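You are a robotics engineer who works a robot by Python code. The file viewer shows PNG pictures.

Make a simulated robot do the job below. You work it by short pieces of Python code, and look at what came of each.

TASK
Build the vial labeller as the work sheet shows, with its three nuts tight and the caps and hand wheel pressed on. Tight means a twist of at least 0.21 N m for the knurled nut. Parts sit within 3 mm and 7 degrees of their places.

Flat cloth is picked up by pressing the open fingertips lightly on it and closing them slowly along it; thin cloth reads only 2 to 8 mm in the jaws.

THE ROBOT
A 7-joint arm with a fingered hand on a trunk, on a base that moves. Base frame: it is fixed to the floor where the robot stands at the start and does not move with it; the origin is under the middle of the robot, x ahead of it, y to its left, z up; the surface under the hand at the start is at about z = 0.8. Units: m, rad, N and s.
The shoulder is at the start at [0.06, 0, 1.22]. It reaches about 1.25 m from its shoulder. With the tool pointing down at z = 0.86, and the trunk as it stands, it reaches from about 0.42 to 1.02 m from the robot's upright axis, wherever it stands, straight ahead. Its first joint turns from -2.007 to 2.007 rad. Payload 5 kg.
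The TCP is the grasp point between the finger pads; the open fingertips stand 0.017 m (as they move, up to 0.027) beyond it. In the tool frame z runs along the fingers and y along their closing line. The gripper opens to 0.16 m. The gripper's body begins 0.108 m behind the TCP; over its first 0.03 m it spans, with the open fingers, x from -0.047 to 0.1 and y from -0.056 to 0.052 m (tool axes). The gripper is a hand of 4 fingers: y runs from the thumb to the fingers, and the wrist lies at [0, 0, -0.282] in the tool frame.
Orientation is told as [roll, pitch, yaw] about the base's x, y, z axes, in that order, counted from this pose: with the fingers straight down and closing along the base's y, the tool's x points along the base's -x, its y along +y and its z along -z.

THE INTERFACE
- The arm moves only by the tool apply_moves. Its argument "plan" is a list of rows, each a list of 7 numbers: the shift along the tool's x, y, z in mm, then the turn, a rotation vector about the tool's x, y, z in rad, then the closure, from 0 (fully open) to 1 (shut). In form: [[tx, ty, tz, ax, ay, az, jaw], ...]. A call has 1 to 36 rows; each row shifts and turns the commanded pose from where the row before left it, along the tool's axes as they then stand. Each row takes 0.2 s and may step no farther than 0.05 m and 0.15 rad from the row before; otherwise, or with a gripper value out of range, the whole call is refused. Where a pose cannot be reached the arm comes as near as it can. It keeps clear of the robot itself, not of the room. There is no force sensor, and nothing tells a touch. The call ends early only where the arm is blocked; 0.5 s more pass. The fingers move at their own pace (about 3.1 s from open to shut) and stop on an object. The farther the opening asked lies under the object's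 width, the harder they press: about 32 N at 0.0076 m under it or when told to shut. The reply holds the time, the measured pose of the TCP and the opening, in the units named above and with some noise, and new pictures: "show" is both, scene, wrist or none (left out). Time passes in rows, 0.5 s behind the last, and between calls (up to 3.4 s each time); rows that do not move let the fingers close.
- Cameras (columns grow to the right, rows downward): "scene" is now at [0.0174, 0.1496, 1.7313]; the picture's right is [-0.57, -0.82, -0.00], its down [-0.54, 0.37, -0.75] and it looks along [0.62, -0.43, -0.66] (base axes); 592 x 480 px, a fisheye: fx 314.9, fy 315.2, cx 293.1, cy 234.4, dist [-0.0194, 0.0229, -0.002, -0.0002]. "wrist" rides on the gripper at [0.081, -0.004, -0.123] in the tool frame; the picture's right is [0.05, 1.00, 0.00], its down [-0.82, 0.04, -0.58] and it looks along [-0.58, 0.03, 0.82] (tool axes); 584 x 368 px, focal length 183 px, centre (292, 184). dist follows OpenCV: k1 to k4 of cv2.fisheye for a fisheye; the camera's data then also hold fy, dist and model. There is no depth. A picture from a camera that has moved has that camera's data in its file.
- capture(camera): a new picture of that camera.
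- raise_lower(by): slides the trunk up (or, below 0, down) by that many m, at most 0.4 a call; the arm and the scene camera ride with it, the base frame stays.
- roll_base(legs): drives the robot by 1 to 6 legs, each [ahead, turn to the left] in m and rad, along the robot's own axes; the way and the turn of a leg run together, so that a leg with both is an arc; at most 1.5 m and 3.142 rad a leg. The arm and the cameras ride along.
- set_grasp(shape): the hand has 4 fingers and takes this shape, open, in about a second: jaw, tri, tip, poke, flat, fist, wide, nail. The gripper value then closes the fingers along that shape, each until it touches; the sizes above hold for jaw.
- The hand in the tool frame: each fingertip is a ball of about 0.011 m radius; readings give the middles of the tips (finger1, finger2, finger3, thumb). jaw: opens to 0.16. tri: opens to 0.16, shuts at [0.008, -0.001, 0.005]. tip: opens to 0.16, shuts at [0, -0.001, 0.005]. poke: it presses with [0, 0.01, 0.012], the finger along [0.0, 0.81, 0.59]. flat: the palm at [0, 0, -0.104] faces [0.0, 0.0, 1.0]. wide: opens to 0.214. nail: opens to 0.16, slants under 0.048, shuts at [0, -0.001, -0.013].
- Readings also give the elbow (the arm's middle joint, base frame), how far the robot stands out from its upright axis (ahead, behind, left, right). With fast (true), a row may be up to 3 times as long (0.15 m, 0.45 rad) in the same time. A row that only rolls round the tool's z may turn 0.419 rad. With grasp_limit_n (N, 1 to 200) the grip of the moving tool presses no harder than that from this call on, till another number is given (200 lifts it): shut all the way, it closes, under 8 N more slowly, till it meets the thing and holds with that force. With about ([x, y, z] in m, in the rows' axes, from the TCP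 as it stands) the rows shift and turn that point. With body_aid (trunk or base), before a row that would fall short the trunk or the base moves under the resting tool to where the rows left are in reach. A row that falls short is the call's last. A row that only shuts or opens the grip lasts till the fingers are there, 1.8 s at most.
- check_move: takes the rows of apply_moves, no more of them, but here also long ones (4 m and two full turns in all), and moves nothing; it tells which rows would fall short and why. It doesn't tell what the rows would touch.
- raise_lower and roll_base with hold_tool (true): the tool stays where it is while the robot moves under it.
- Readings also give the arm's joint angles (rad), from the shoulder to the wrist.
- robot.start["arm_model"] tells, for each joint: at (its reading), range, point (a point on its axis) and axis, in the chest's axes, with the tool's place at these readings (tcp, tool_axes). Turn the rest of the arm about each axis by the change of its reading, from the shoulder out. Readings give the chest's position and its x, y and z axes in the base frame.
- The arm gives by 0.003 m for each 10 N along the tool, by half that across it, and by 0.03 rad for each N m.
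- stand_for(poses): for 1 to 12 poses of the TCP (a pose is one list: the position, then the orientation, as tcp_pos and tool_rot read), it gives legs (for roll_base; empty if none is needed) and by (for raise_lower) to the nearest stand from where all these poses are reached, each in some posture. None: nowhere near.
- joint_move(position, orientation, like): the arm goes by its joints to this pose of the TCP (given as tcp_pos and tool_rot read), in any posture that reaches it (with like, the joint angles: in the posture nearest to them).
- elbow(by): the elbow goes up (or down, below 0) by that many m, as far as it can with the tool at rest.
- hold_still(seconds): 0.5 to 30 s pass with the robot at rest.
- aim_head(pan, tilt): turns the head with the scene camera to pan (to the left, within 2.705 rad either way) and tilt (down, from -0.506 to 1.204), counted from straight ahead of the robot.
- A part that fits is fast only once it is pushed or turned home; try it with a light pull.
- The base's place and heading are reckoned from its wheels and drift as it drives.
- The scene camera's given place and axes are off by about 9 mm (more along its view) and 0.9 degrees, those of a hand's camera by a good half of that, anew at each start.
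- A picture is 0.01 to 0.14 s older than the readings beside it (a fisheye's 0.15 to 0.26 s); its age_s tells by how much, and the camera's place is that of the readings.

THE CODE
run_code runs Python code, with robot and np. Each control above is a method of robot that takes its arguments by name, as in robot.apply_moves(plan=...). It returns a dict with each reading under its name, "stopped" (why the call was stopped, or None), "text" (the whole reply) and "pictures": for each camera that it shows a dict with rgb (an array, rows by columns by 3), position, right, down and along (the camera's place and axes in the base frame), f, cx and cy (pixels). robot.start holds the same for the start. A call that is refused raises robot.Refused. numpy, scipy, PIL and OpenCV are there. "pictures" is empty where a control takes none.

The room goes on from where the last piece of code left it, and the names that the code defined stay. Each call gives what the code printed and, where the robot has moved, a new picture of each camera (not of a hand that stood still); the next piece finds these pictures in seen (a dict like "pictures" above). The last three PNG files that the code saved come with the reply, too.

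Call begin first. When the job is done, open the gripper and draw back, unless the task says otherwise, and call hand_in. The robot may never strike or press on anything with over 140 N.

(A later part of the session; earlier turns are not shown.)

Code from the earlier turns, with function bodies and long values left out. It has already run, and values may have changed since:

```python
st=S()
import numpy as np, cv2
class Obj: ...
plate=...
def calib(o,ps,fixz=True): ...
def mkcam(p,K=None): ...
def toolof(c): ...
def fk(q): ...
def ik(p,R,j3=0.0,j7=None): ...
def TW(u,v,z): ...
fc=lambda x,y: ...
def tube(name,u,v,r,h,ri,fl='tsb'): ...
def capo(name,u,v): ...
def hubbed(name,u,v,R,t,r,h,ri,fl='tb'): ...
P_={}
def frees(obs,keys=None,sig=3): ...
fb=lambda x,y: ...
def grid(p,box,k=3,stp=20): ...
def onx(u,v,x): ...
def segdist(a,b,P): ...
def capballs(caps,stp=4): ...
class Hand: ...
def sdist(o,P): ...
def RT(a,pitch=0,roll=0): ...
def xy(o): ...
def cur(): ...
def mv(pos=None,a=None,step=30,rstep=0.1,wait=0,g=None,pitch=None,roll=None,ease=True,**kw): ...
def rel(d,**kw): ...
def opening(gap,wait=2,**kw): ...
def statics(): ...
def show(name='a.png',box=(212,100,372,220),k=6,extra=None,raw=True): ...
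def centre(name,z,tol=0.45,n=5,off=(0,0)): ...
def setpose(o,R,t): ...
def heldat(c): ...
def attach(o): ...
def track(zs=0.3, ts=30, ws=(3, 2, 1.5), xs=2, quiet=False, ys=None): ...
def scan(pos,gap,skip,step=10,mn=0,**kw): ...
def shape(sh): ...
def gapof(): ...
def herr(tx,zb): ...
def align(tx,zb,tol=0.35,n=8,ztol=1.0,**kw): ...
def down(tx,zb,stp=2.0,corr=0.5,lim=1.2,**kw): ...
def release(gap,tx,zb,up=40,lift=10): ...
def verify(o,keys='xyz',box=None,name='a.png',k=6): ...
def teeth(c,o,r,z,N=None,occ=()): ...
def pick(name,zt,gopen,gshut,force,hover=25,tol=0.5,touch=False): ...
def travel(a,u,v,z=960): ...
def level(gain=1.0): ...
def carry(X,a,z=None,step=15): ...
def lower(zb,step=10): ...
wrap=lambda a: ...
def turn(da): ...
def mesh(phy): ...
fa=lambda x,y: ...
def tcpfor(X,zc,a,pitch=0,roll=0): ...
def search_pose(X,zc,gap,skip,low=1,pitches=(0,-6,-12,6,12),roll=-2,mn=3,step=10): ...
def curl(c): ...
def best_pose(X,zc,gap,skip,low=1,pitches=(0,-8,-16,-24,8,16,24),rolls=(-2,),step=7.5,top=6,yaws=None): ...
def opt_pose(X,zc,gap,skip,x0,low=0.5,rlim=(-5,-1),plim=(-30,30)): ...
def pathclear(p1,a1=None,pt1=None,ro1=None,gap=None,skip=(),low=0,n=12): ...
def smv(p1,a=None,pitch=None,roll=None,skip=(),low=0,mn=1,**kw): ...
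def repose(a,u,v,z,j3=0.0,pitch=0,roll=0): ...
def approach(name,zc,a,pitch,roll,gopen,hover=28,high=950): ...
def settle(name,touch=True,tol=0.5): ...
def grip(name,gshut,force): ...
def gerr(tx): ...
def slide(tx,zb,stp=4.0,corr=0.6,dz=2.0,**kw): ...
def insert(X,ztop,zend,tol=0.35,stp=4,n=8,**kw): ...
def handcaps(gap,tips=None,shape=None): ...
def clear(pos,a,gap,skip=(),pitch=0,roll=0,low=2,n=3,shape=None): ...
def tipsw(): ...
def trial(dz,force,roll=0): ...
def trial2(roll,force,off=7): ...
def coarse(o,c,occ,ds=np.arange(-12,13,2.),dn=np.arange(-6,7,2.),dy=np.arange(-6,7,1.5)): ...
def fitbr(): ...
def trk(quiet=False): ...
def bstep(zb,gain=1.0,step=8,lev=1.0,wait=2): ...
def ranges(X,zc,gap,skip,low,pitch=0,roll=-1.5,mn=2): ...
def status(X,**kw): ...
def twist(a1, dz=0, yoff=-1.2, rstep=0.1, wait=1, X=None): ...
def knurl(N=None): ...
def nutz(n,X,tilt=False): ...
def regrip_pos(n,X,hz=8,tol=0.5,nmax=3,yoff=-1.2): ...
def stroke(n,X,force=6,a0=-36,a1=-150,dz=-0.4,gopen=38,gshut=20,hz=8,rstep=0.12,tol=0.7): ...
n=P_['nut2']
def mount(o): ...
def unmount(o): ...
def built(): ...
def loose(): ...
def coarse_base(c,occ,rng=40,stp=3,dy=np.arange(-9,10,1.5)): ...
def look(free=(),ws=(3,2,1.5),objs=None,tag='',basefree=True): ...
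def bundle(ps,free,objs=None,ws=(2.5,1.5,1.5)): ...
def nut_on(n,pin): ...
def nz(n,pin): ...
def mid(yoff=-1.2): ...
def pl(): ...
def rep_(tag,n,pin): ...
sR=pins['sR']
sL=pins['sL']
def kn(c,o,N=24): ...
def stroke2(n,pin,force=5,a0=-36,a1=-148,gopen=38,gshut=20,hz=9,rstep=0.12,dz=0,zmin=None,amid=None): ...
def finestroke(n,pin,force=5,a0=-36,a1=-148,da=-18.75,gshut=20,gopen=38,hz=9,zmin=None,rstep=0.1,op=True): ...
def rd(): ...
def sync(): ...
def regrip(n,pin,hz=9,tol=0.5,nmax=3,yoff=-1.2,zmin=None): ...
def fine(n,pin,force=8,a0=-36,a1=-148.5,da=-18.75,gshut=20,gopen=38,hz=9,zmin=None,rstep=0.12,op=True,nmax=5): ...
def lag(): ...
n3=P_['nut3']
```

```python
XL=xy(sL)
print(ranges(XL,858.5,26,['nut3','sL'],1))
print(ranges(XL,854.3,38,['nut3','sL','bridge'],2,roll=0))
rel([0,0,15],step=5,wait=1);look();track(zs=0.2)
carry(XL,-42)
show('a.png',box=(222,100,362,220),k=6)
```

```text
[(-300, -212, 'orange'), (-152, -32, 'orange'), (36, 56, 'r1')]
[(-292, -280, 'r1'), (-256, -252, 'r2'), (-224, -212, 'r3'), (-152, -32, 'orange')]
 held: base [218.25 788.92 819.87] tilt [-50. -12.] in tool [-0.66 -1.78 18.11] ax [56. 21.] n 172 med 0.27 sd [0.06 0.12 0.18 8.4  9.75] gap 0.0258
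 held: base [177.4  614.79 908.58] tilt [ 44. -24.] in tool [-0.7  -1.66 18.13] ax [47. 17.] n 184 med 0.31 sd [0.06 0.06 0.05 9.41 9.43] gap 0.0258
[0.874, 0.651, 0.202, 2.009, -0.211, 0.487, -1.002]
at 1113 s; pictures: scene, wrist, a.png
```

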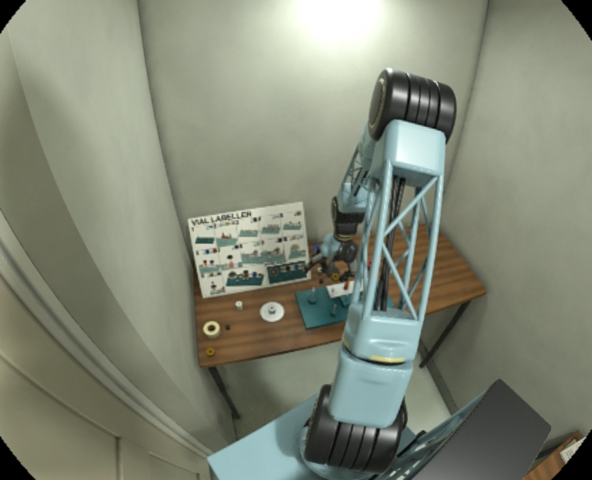

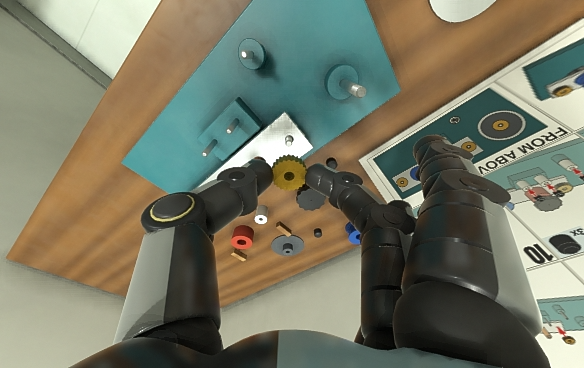

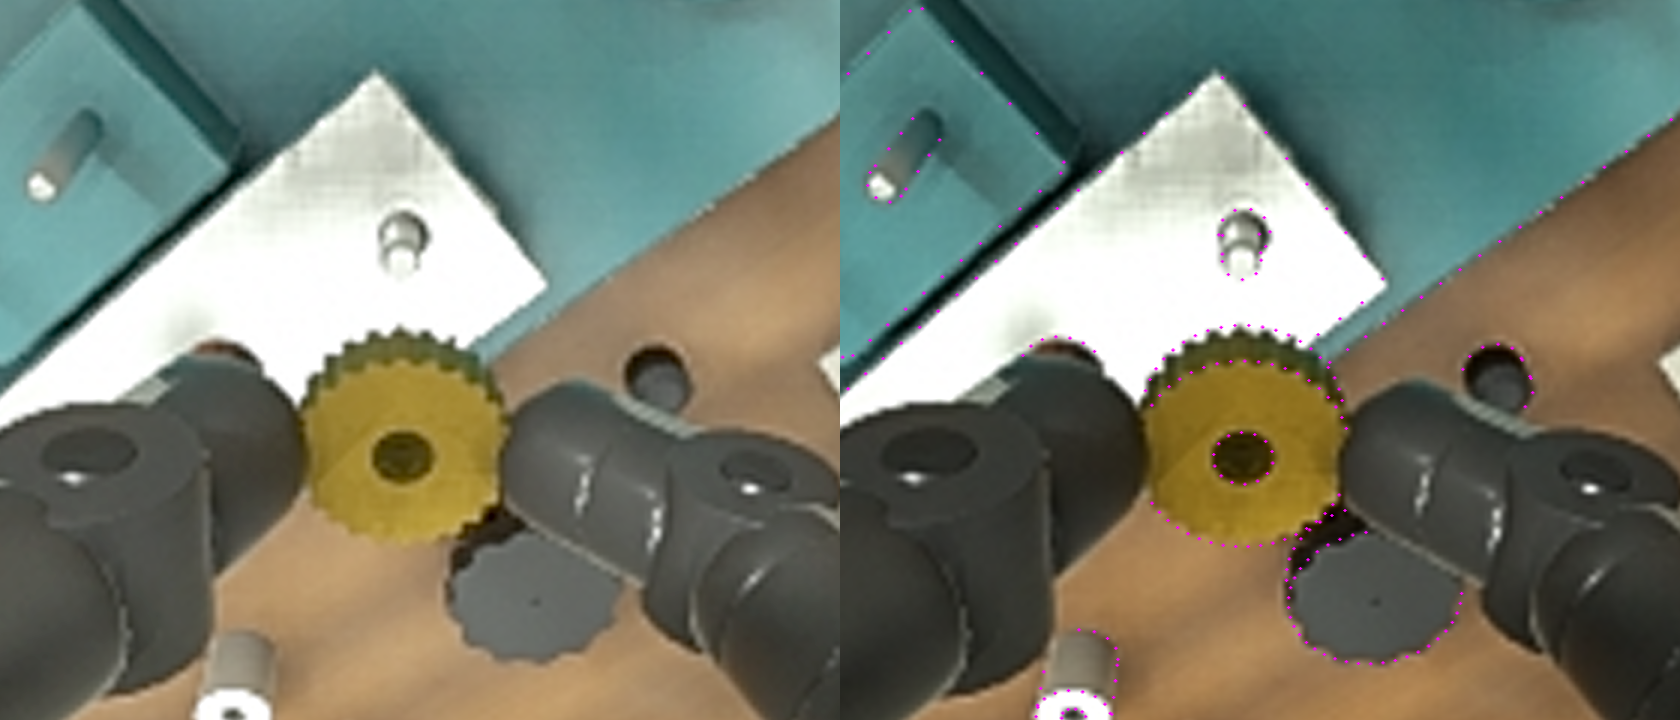

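```python
sync();level();look();track(zs=0.05);print(st.pitch,st.roll)
lower(866);XL=xy(sL)
print(clear(tcpfor(XL,859,st.yaw,st.pitch,st.roll),st.yaw,26,['nut3','sL'],st.pitch,st.roll,1))
ok=insert(XL,853.5,847.5,stp=2);print(ok,pl())
show('a.png',box=(222,110,362,230),k=6)
```

```text
held: base [177.03 614.57 909.23] tilt [6. 4.] in tool [-0.77 -1.58 18.14] ax [51.  9.] n 185 med 0.32 sd [0.06 0.06 0.05 9.19 9.2 ] gap 0.0258
2.766365422936235 -0.843246416832253
 held: base [176.9  614.35 865.68] tilt [-13.  10.] in tool [-0.44 -1.66 18.16] ax [33. 17.] n 184 med 0.31 sd [0.06 0.06 0.05 9.69 9.01] gap 0.0258
[('bridge', 6.6), ('orange', 9.2), ('block', 13.4)]
 held: base [176.33 614.92 856.31] tilt [-18.  24.] in tool [-0.27 -1.61 18.18] ax [19. 11.] n 184 med 0.33 sd [ 0.06  0.07  0.05 10.83  8.97] gap 0.0258
 align err [0.61 0.39 0.2 ] tilt [-27.  28.] in tool [-0.14 -1.68 18.19] gap 25.8 D [ 0.8  1.2  0.4 -0.   2.4 -1.2]
 align err [0.62 0.54 0.2 ] tilt [-36.  25.] in tool [-0.06 -1.8  18.2 ] gap 25.9 D [ 0.8  1.1  0.4  0.1  2.5 -1.2]
 align err [-0.78 -0.58 -0.49] tilt [-26.  36.] in tool [-0.21 -1.71 18.21] gap 25.9 D [ 0.4  0.8  0.3 -0.5  2.2 -2.1]
 align err [-0.46  0.48  0.01] tilt [-28.  44.] in tool [-0.09 -1.69 18.22] gap 26.200000000000003 D [ 0.8  0.4  0.6  0.3  2.1 -1.9]
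 align err [0.28 0.17 0.32] tilt [-35.  42.] in tool [-0.04 -1.77 18.23] gap 26.200000000000003 D [ 0.2  0.1  0.5  0.5  1.3 -0.5]
 down err [ 0.21  0.02 -3.3 ] tilt [-36.  39.] in tool [-0.05 -1.79 18.24] gap 26.200000000000003 cmd-true [ 0.4 -0.3 -0.3]
 down err [ 0.02  0.   -1.39] tilt [-53.  30.] in tool [ 0.08 -2.04 18.25] gap 26.200000000000003 cmd-true [ 0.4 -0.6 -0.4]
 down err [-0.19 -0.11  0.21] tilt [-62.  22.] in tool [ 0.07 -2.22 18.25] gap 26.200000000000003 cmd-true [ 0.3 -0.8 -0.2]
 slide base err [ 0.27  0.3  -1.53] grip err [ 0.41 -0.17] tilt [-35. -10.] gap 26.2 dz -0.4
 slide base err [-0.58  0.3   0.08] grip err [-0.48 -0.03] tilt [-25.  -7.] gap 26.2 dz -0.4
True plate [215.7 580.2] -5.1 q 0.22
at 1123 s; pictures: scene, wrist, a.png
```

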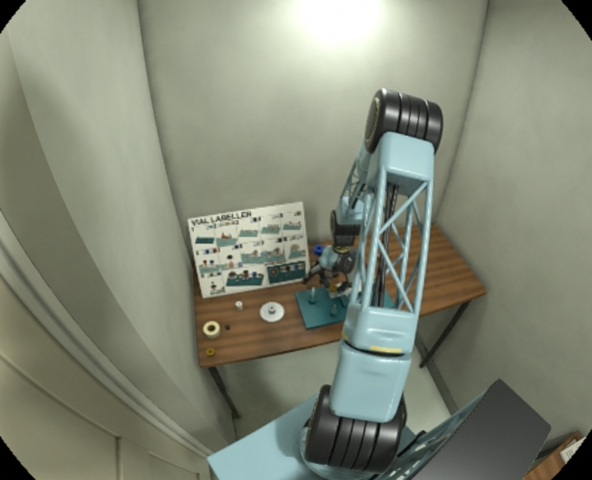

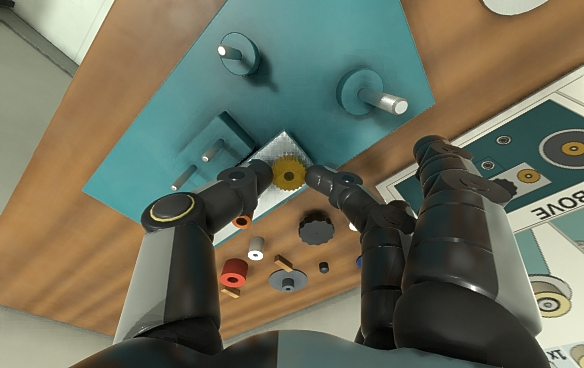

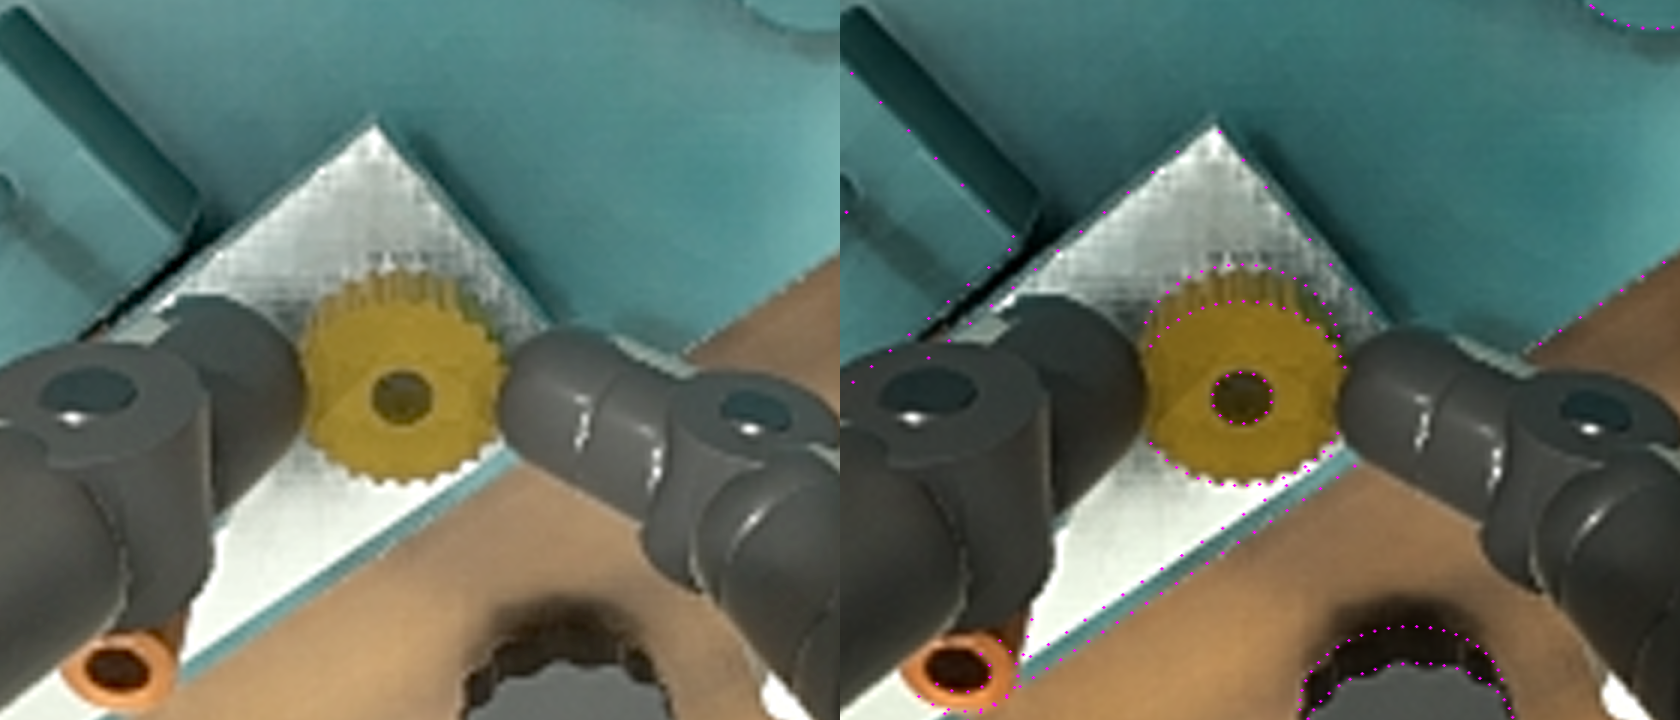

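```python
for i in range(3):
    rel([*(np.clip(gerr(XL),-1,1)*0.5),-0.9],wait=2);status(XL,zs=0.3)
yo=st.ht[1]
for a in (-75,-110,-148):
    twist(a,-0.3,yoff=yo,wait=1);status(XL,zs=0.3)
print(pl())
show('a.png',box=(222,110,362,230),k=6)
```

```text
base err [-0.35 -0.06] z 846.83 grip err [-0.05 -0.48] tilt [-30. -22.] in tool [-0.87 -2.39 18.54] gap 26.2 dz -1.0 tcpz 865.42
  base err [-0.83 -0.58] z 844.97 grip err [-0.42 -0.56] tilt [  1. -29.] in tool [-1.83 -2.08 18.84] gap 26.2 dz -0.4 tcpz 863.91
  base err [-0.94 -0.82] z 844.59 grip err [-0.7  -0.67] tilt [ 11. -17.] in tool [-2.27 -1.81 19.06] gap 26.3 dz -1.1 tcpz 863.76
  base err [-1.86 -0.14] z 843.95 grip err [-1.21 -0.11] tilt [  2. -45.] in tool [-2.28 -2.09 19.11] gap 26.2 dz -0.8 tcpz 863.17
  base err [-1.53  0.88] z 844.04 grip err [-1.23  0.81] tilt [ -5. -21.] in tool [-1.65 -1.79 19.24] gap 24.9 dz -1.3 tcpz 863.36
  base err [-0.63  2.34] z 844.13 grip err [-0.58  1.38] tilt [-66.  -4.] in tool [-2.54 -2.62 19.14] gap 24.8 dz -1.7 tcpz 863.41
plate [215.8 580. ] -4.6 q 0.21
at 1131 s; pictures: scene, wrist, a.png
```

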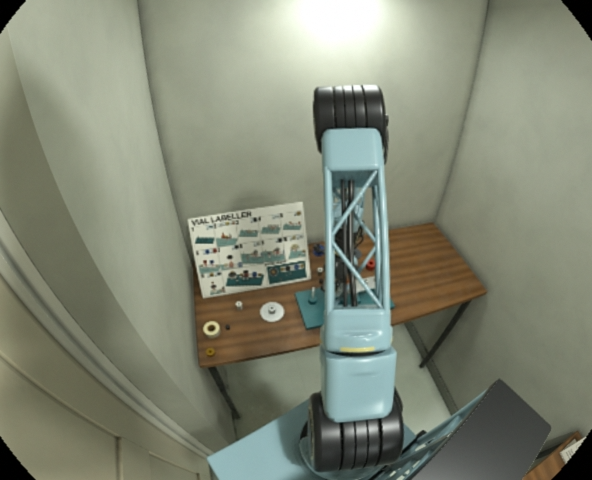

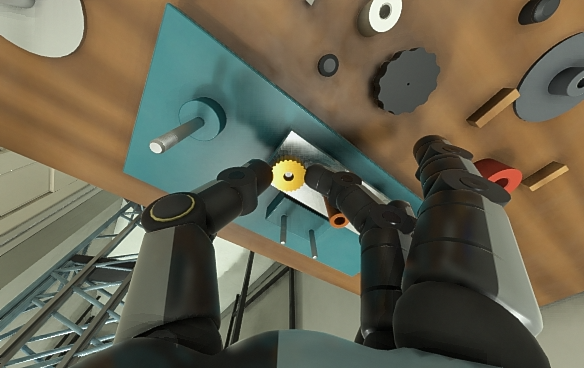

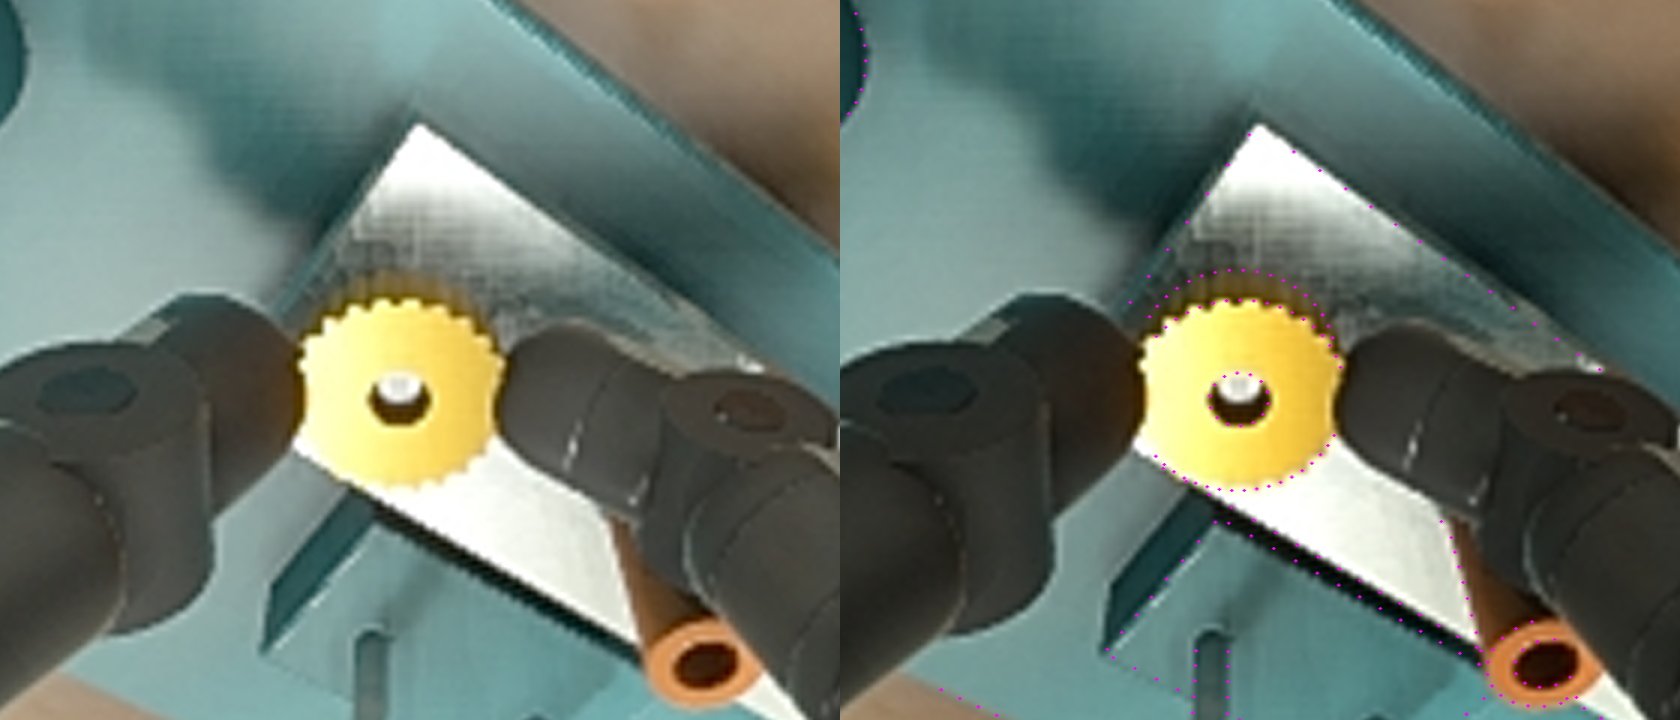

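```python
opening(38,wait=1);st.held=None;n3.p.update(x=XL[0],y=XL[1],z=846.5,tx=0,ty=0);mount(n3)
print(np.round(nz(n3,sL),2));sync()
mv(tcpfor(XL,857,-148),pitch=0,roll=0,wait=1)
for i in range(3):
    ok,dp=fine(n3,sL,force=6,da=-37.5,zmin=854.8,hz=10)
    if not ok: break
show('a.png',box=(222,110,362,230),k=6)
```

```text
[846.25  -0.26  19.67]
z 845.81 846.02 e [-0.5  0.1  0.4] midz [855.  854.9 855.3 855.3]
 dphase [3.  1.5 3. ] amp [11.  8. 10. 30.] gap [25.9 26.1 25.8 25.8]
 base [-0. -0.] yaw [1. 1. 1.] tool lag [ 0.3  1.2 -2.6] tips [[0.5, 21.7, 6.1], [0.3, -25.3, 4.3]]
z 845.35 845.73 e [-0.2  0.2  0.2] midz [854.9 855.1 855.2 855.2]
 dphase [3.  2.7 2. ] amp [15.  7. 11. 29.] gap [25.9 25.6 25.2 25.3]
 base [0. 0.] yaw [-1. -0. -0.] tool lag [-3.7  1.9 -3.9] tips [[-0.4, 21.7, 6.4], [0.9, -24.3, 4.4]]
z 844.85 845.29 e [-0.   0.1 -0. ] midz [854.6 854.5 854.1 854.7]
 dphase [-2.5  2.6  2. ] amp [12.  6.  9. 26.] gap [24.6 24.9 24.9 24.9]
 base [ 0. -0.] yaw [0. 0. 0.] tool lag [-2.7 -0.4 -3. ] tips [[0.1, 22.3, 6.2], [-0.1, -24.9, 4.0]]
at 1175 s; pictures: scene, wrist, a.png
```

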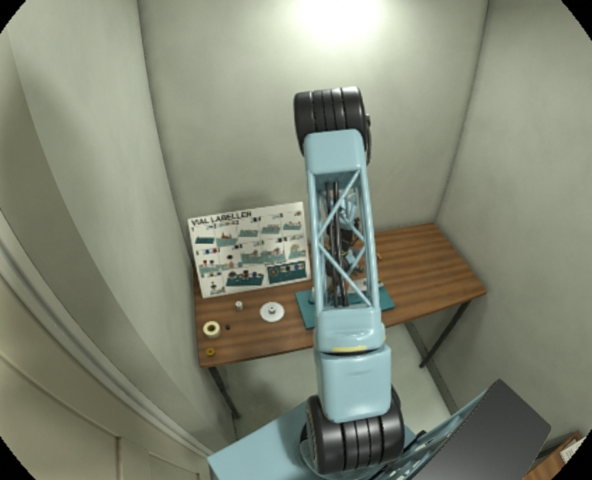

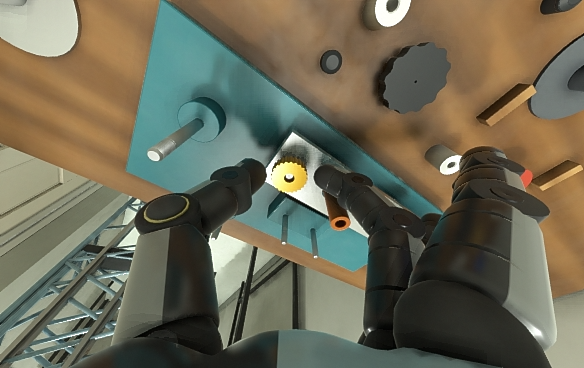

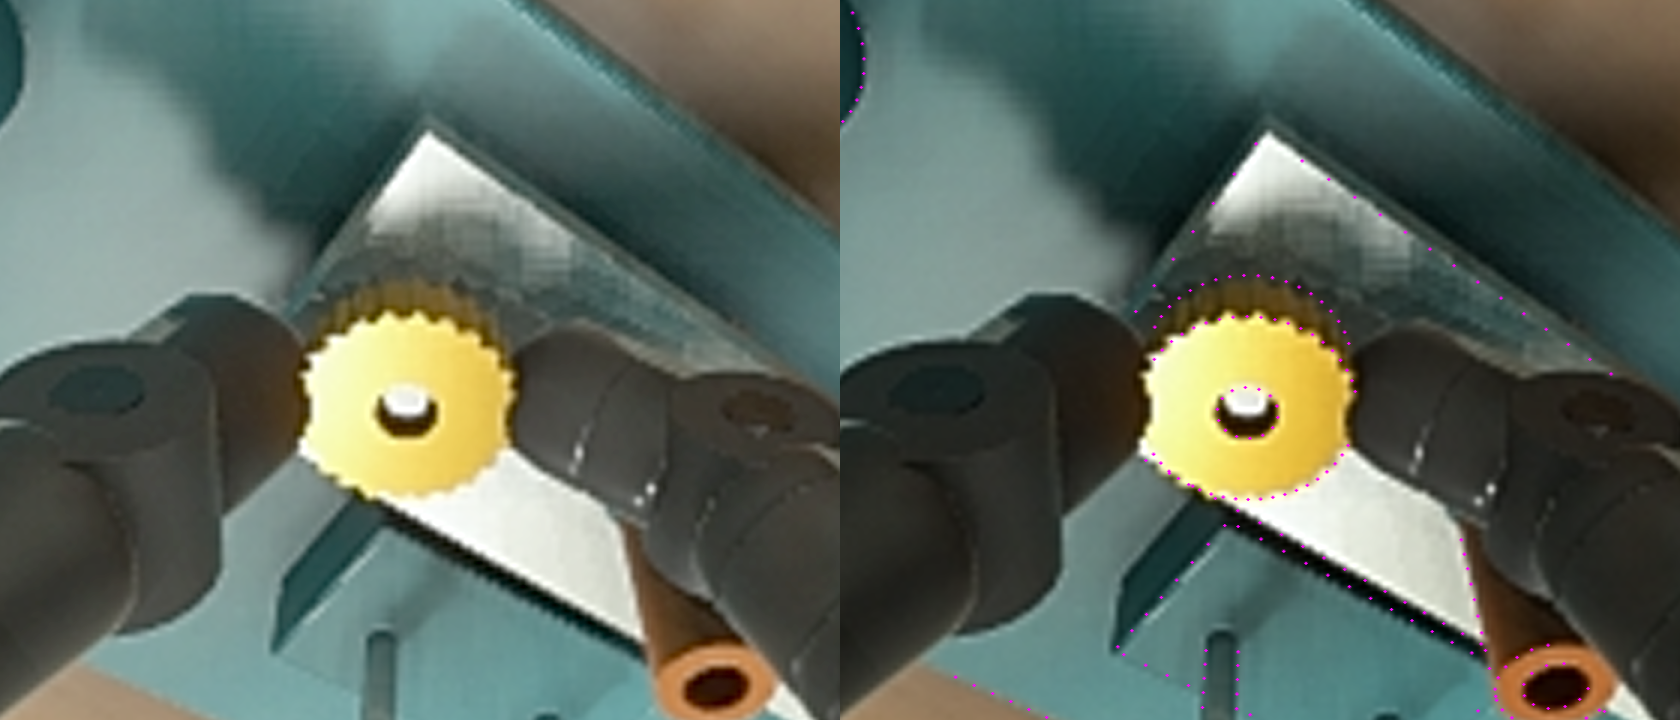

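```python
zs_=[]
for i in range(7):
    ok,dp=fine(n3,sL,force=8,da=-37.5,zmin=854.8,hz=10,nmax=3);zs_.append(n3.pose()[1][2])
    if not ok or (len(zs_)>1 and zs_[-2]-zs_[-1]<0.1): break
show('a.png',box=(222,110,362,230),k=6)
```

```text
z 844.59 844.91 e [ 0.3  0.4 -0.3] midz [855.  854.7 854.9 854.7]
 dphase [-3.1  2.3  1.8] amp [15.  8. 11. 27.] gap [25.1 24.4 24.7 24.4]
 base [-0.  0.] yaw [-0. -0.  0.] tool lag [1.2 1.  0.3] tips [[0.4, 20.6, 6.9], [-0.2, -24.6, 4.4]]
z 844.13 844.49 e [-0.3 -0.1  0.2] midz [854.3 854.2 854.3 854.4]
 dphase [2.7 1.6 2.4] amp [11.  6.  9. 25.] gap [26.1 25.3 25.2 25.2]
 base [ 0. -0.] yaw [-1.  0. -0.] tool lag [ 0.  -0.7  0.9] tips [[0.0, 22.1, 6.1], [-0.2, -25.0, 3.9]]
z 843.83 844.21 e [ 0.5  0.  -0.5] midz [855.1 854.9 854.6 854.5]
 dphase [-1.8  3.   1.8] amp [13.  6. 10. 24.] gap [26.5 25.5 25.6 25.6]
 base [-0.  0.] yaw [ 0.  0. -0.] tool lag [-3.  -2.1  3.2] tips [[-0.1, 22.3, 6.1], [0.1, -25.0, 3.8]]
z 843.50 843.84 e [0.5 0.2 0.1] midz [854.4 854.5 854.4 854.2]
 dphase [-3.   1.5  2.9] amp [17. 11.  8. 26.] gap [25.8 25.7 25.7 26.2]
 base [-0.  -0.1] yaw [-0. -0. -0.] tool lag [-3.1 -0.1 -1. ] tips [[0.6, 21.4, 5.8], [0.3, -23.9, 3.5]]
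z 843.00 843.68 e [-0.5 -0.  -0.7] midz [855.3 855.5 855.  854.9]
 dphase [2.5 2.1 1.9] amp [16.  6. 10. 16.] gap [25.9 25.7 25.4 25.3]
 base [0.  0.1] yaw [-0. -0.  0.] tool lag [-3.8  0.5  1.5] tips [[0.7, 22.3, 6.1], [0.0, -24.9, 4.0]]
z 842.65 843.30 e [ 0.4 -0.  -0.2] midz [854.6 854.7 854.6 854.7]
 dphase [-2.3 -3.1 -2.8] amp [17.  7.  8. 18.] gap [26.7 25.6 25.4 25.3]
 base [ 0. -0.] yaw [ 0.  0. -0.] tool lag [ 2.3 -4.   2.2] tips [[-0.2, 21.4, 5.5], [-0.1, -25.5, 4.2]]
z 842.32 842.90 e [-0.2 -0.1 -0.9] midz [855.4 855.  855.  855. ]
 dphase [2.9 1.8 2.7] amp [17.  8.  7. 18.] gap [25.  24.6 24.6 24.5]
 base [0. 0.] yaw [-0. -0.  0.] tool lag [-0.4 -1.1  2.7] tips [[0.5, 22.4, 6.1], [0.2, -24.8, 4.2]]
at 1269 s; pictures: scene, wrist, a.png
```

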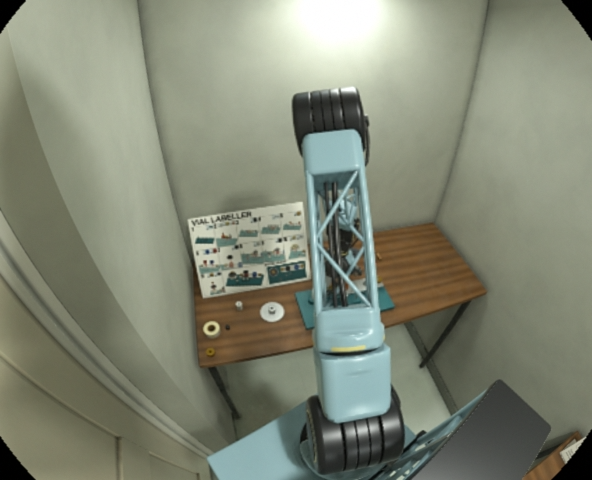

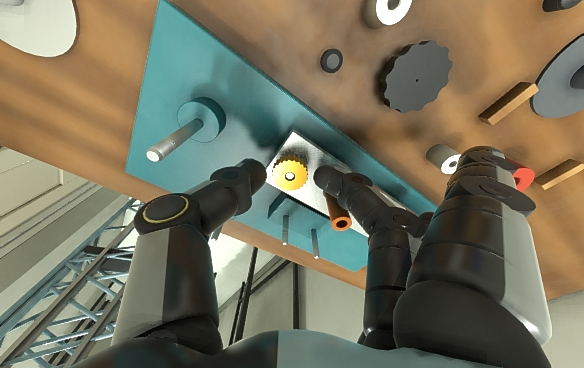

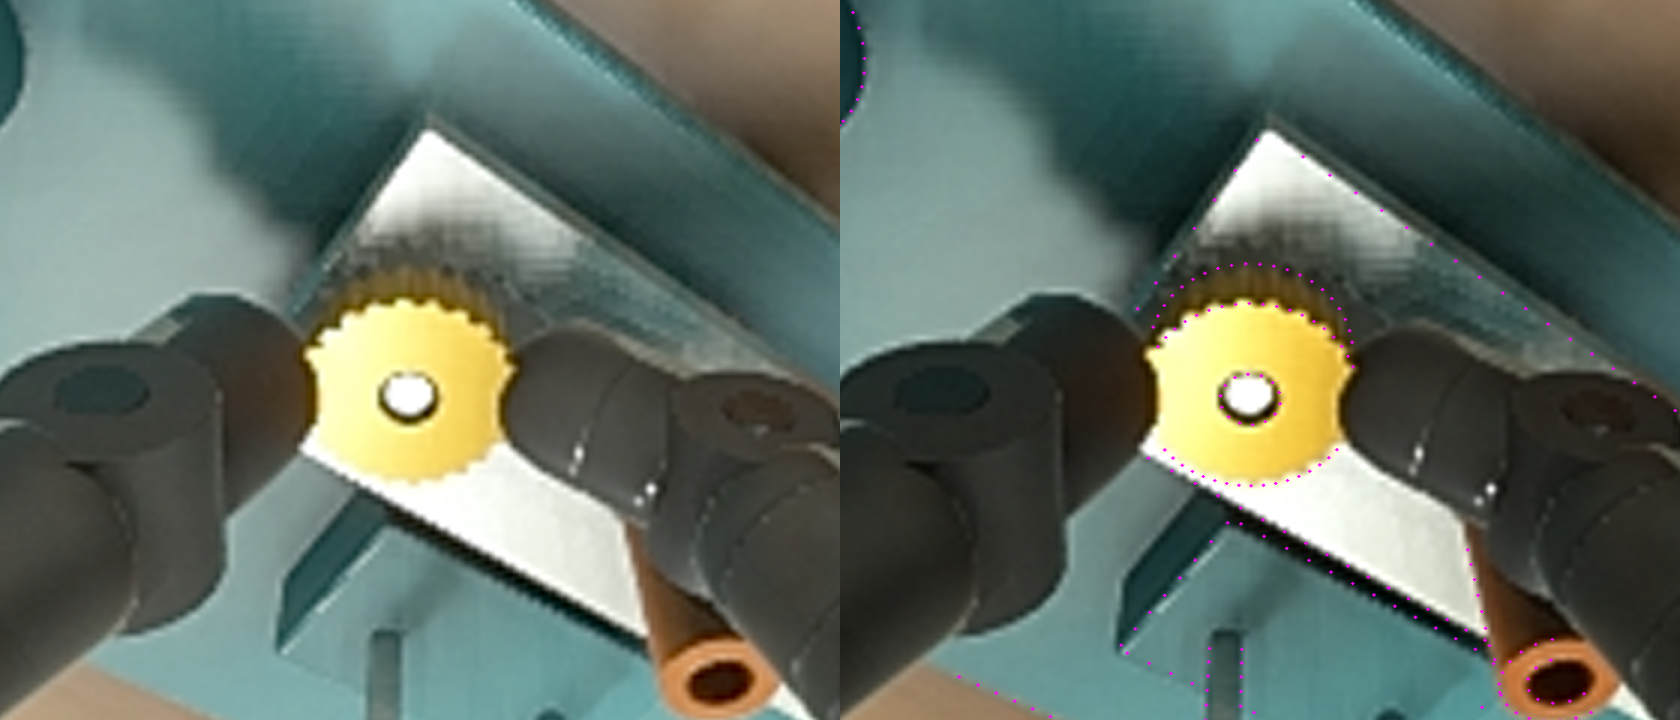

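```python
for i in range(4):
    ok,dp=fine(n3,sL,force=11,da=-18.75,zmin=854.3,hz=10,nmax=4)
    if not ok or np.abs(dp[-3:]).sum()<1.8: break
show('a.png',box=(222,110,362,230),k=6)
```

```text
z 842.00 842.35 e [ 0.4  0.2 -0.4] midz [854.4 854.6 854.6 854.6 854.6 854.8 854.7]
 dphase [-1.7 -2.2 -1.5 -2.1 -2.8 -2.1] amp [18. 14.  9. 14. 15. 11. 22.] gap [26.1 26.  25.8 25.8 25.8 25.8 25.8]
 base [-0.  0.] yaw [-0. -0.  0.  0.  0. -0.] tool lag [-2.3 -1.2 -0.6  0.7  4.5  1.4] tips [[0.2, 22.2, 4.7], [-0.7, -24.6, 3.7]]
z 841.75 842.19 e [-0.4  0.3 -0.1] midz [854.  853.8 853.8 853.7 853.4 854.3 854.1]
 dphase [ 0.2 -2.  -1.   1.3 -0.1 -2.3] amp [15. 14.  6. 14. 18. 11. 23.] gap [25.3 24.7 24.7 24.6 21.1 20.3 20.1]
 base [ 0.  -0.1] yaw [-0. -0.  0.  0. -0.  0.] tool lag [-3.9 -1.5  0.1  1.3 -4.6  1.8] tips [[-0.1, 19.3, 6.2], [0.0, -22.7, 3.7]]
z 841.68 841.78 e [ 0.2  0.1 -0.1] midz [854.2 854.2 854.  854.  854.3 854.6 854.5]
 dphase [ 0.6 -1.  -0.2 -1.5 -1.1 -0.9] amp [18. 12.  9. 12. 10. 11. 23.] gap [25.6 25.  25.  25.2 25.4 26.2 26.4]
 base [-0.  0.] yaw [-1. -1. -0. -0. -0. -0.] tool lag [-4.7 -3.4 -4.4 -0.1 -6.5 -5.2] tips [[0.2, 22.4, 5.9], [-0.4, -24.8, 3.3]]
z 841.35 841.84 e [ 0.3  0.4 -0.4] midz [854.5 854.4 854.5 854.7 854.6 853.7 854.4]
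 dphase [-0.3  3.  -0.1 -0.7 -1.2 -0.5] amp [18. 15. 11. 13. 11. 10. 30.] gap [25.3 24.7 24.6 24.1 24.2 23.  21.6]
 base [0. 0.] yaw [-0. -0.  0.  0.  0.  0.] tool lag [-1.8 -8.4 -2.4 -9.3 -0.4 -4.2] tips [[0.7, 19.7, 6.2], [0.5, -24.3, 4.1]]
at 1330 s; pictures: scene, wrist, a.png
```

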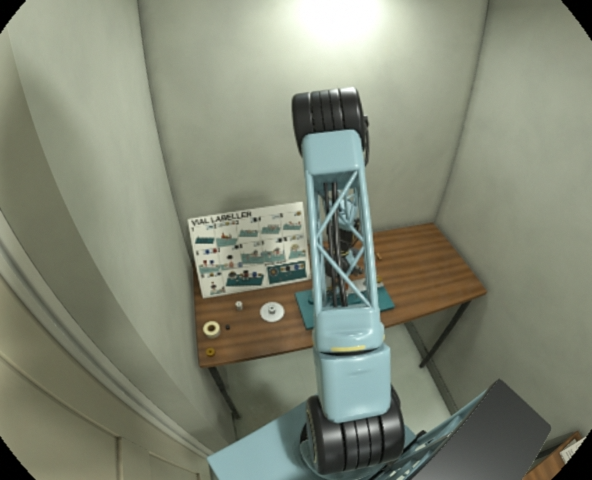

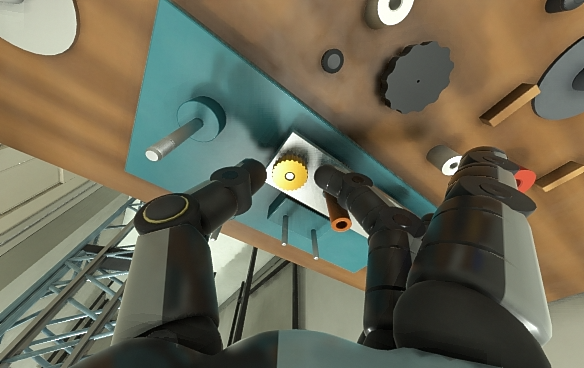

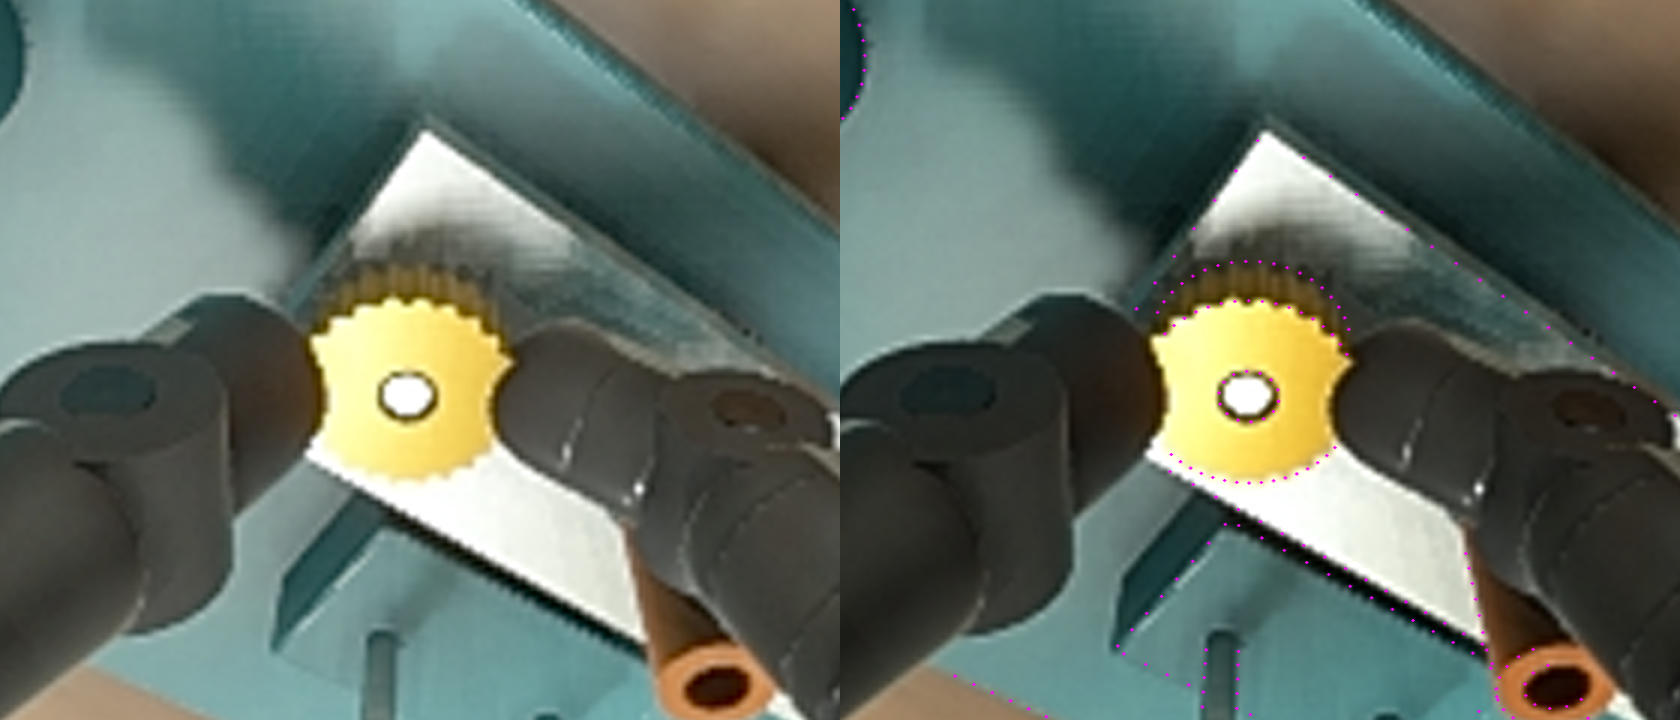

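```python
print('phase open',[np.round(nz(n3,sL),2).tolist() for i in range(2)])
ok,dp=fine(n3,sL,force=200,zmin=854.3,a0=-103.5,a1=-148.5,da=-5,gshut=10,rstep=0.05)
show('a.png',box=(222,110,362,230),k=6)
print('phase open',[np.round(nz(n3,sL),2).tolist() for i in range(2)],pl())
```

```text
phase open [[841.81, -0.92, 21.44], [841.85, -0.88, 19.74]]
z 841.55 842.38 e [ 0.  -0.2  0.2] midz [854.2 854.2 854.1 854.5 854.9 854.9 855.3 861.4 861.6 861.6]
 dphase [-1.9  0.   0.4 -0.1 -0.4 -0.5 -1.  -2.3 -2.1] amp [14.  4.  6.  7. 10. 15. 13.  5.  8.  9.] gap [17.4 17.4 17.3 17.3 17.6 17.6 17.5 15.5 15.  15.3]
 base [-0.  -0.1] yaw [ 0.  0. -1. -1. -1. -1. -1. -1. -1.] tool lag [ -8.6  -6.7  -9.3  -8.1  -6.2 -13.6  -6.2 -11.9 -13.3] tips [[-0.1, 14.6, 5.2], [-0.1, -13.8, 0.7]]
phase open [[841.72, -1.1, 20.35], [841.61, -1.09, 21.51]] plate [215.8 579.9] -5.0 q 0.20
at 1343 s; pictures: scene, wrist, a.png
```

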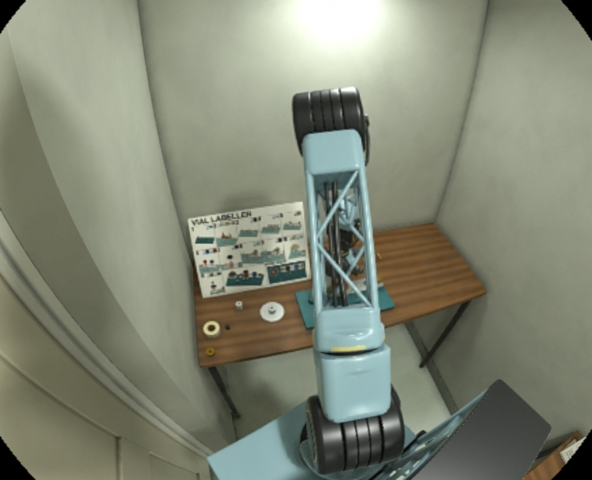

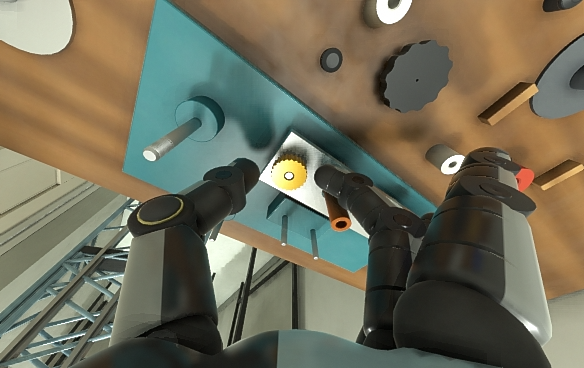

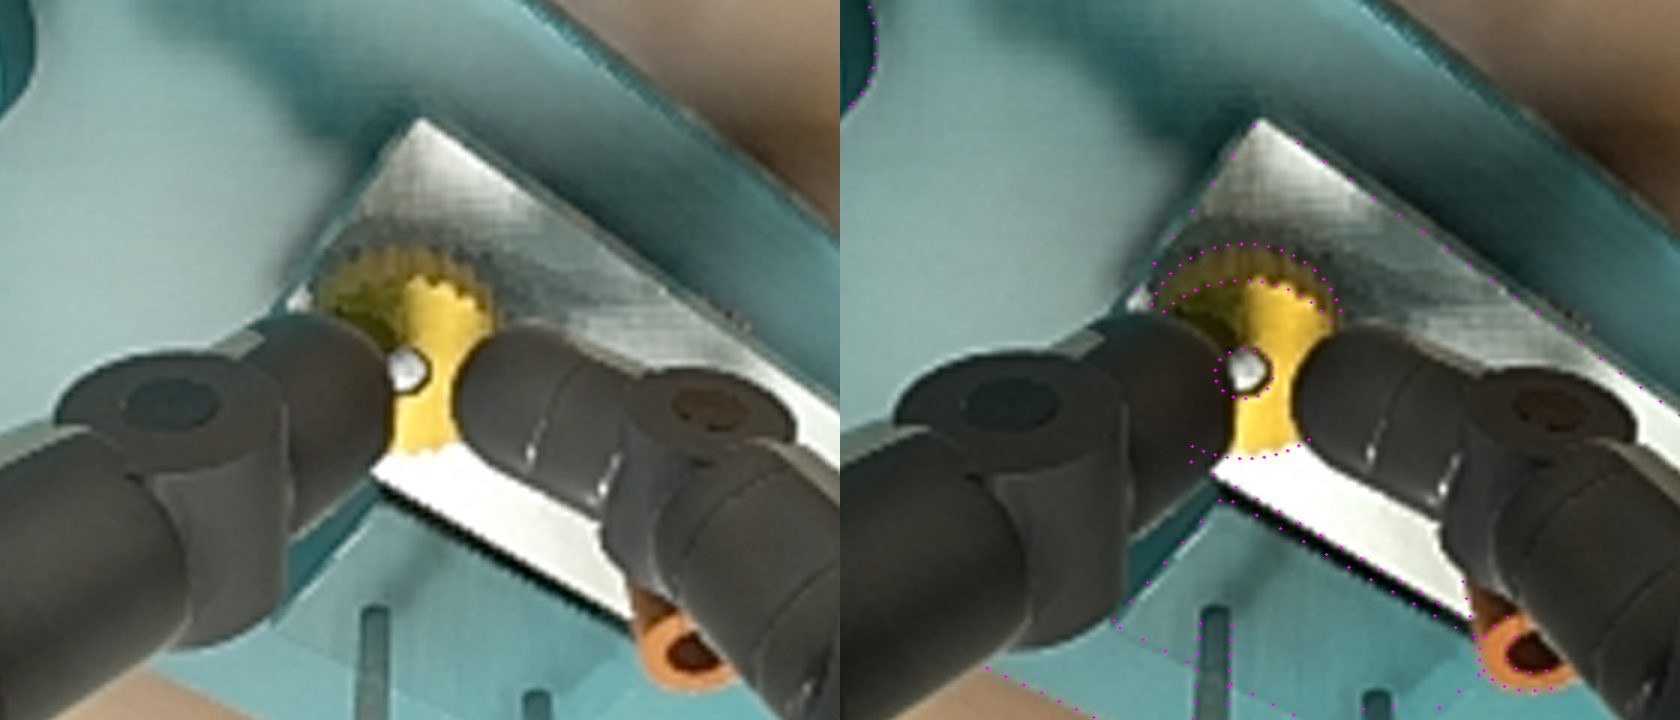

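```python
def tighten(n,pin,a0,a1,zt,force=200,da=-5,gshut=10,roll=0,gopen=38):
    p0=xy(plate).copy();y0=plate.p['yaw'];sync()
    rel([0,0,zt+3-mid()[2]],wait=0);twist(a0,rstep=0.14,wait=1)
    if roll!=st.roll: mv(roll=roll,wait=1)
    z0,e=regrip(n,pin,0,tol=0.6,nmax=6,zmin=zt+0.3)
    opening(20,wait=2,grasp_limit_n=8);nz(n,pin);print('light',gapof(),mid().round(1),(np.array(st.r['fingertips'])*1000).round(1)[[1,3]].tolist())
    opening(gshut,wait=2,grasp_limit_n=force);a=a0;z=nz(n,pin)
    while True:
        tp=(np.array(st.r['fingertips'])*1000).round(1)[[1,3]]
        print(f' a {a:.0f} ph {z[1]:.2f} amp {z[2]:.0f} midz {mid()[2]:.1f} e {(xy(pin)-mid()[:2]).round(1)} gap {gapof():.1f} lag {lag():.1f} dz {(cur()-st.t)[2]:.1f} base {(xy(plate)-p0).round(1)} {plate.p["yaw"]-y0:.0f} tips {tp[:,1:].ravel()}')
        if np.linalg.norm(xy(plate)-p0)>2.5 or abs(plate.p['yaw']-y0)>15 or mid()[2]>zt+2.2: print('stop');break
        if a<=a1+1: break
        a=max(a+da,a1);twist(a,float(np.clip(zt-mid()[2],-0.4,0.2)),rstep=0.05,wait=1);z=nz(n,pin)
    show('a.png',box=(222,110,362,230),k=6)
    opening(gopen,wait=1);z=nz(n,pin);print('open',np.round(z,2),pl())
tighten(n3,sL,-108.5,-148.5,852.8,force=28)
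```

```text
light 22.5 [176.1 614.7 853.6] [[-0.2, 17.6, 4.6], [0.5, -22.3, 3.1]]
 a -108 ph -0.41 amp 4 midz 853.1 e [0.6 0.5] gap 20.8 lag 2.2 dz -0.5 base [-0.   0.1] 0 tips [ 16.9   3.4 -21.5   2.5]
 a -114 ph 0.64 amp 4 midz 853.0 e [1.2 0.1] gap 20.8 lag -5.2 dz -0.8 base [-0.   0.1] -0 tips [ 16.9   3.4 -21.5   2.5]
 a -118 ph -0.73 amp 6 midz 853.7 e [0.3 0.3] gap 20.8 lag -5.1 dz -1.7 base [0.  0.1] -0 tips [ 16.9   3.4 -21.5   2.5]
 a -124 ph -2.27 amp 7 midz 853.2 e [0.3 0. ] gap 20.9 lag -6.4 dz -1.5 base [-0. -0.] -0 tips [ 16.9   3.4 -21.5   2.5]
 a -128 ph 1.64 amp 11 midz 853.2 e [ 0.4 -0.1] gap 21.0 lag -7.4 dz -1.9 base [-0.1  0. ] -0 tips [ 16.9   3.4 -21.5   2.5]
 a -134 ph -1.41 amp 10 midz 853.6 e [ 0.1 -0. ] gap 21.0 lag -3.9 dz -2.7 base [-0. -0.] 0 tips [ 16.9   3.4 -21.5   2.5]
 a -138 ph -3.05 amp 12 midz 853.2 e [ 0.4 -0.5] gap 21.0 lag -9.0 dz -2.7 base [ 0.  -0.1] -1 tips [ 16.9   3.4 -22.3   3. ]
 a -144 ph 0.22 amp 19 midz 853.2 e [-0.1 -0. ] gap 21.0 lag -6.0 dz -3.1 base [ 0.  -0.1] -0 tips [ 16.9   3.4 -21.3   3.1]
 a -148 ph 2.98 amp 16 midz 853.1 e [ 0.2 -0.4] gap 21.7 lag -6.1 dz -3.4 base [-0.  -0.1] -0 tips [ 16.9   3.4 -21.3   3.1]
open [841.19   2.19  20.11] plate [215.8 579.7] -5.3 q 0.22
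at 1358 s; pictures: scene, wrist, a.png
```

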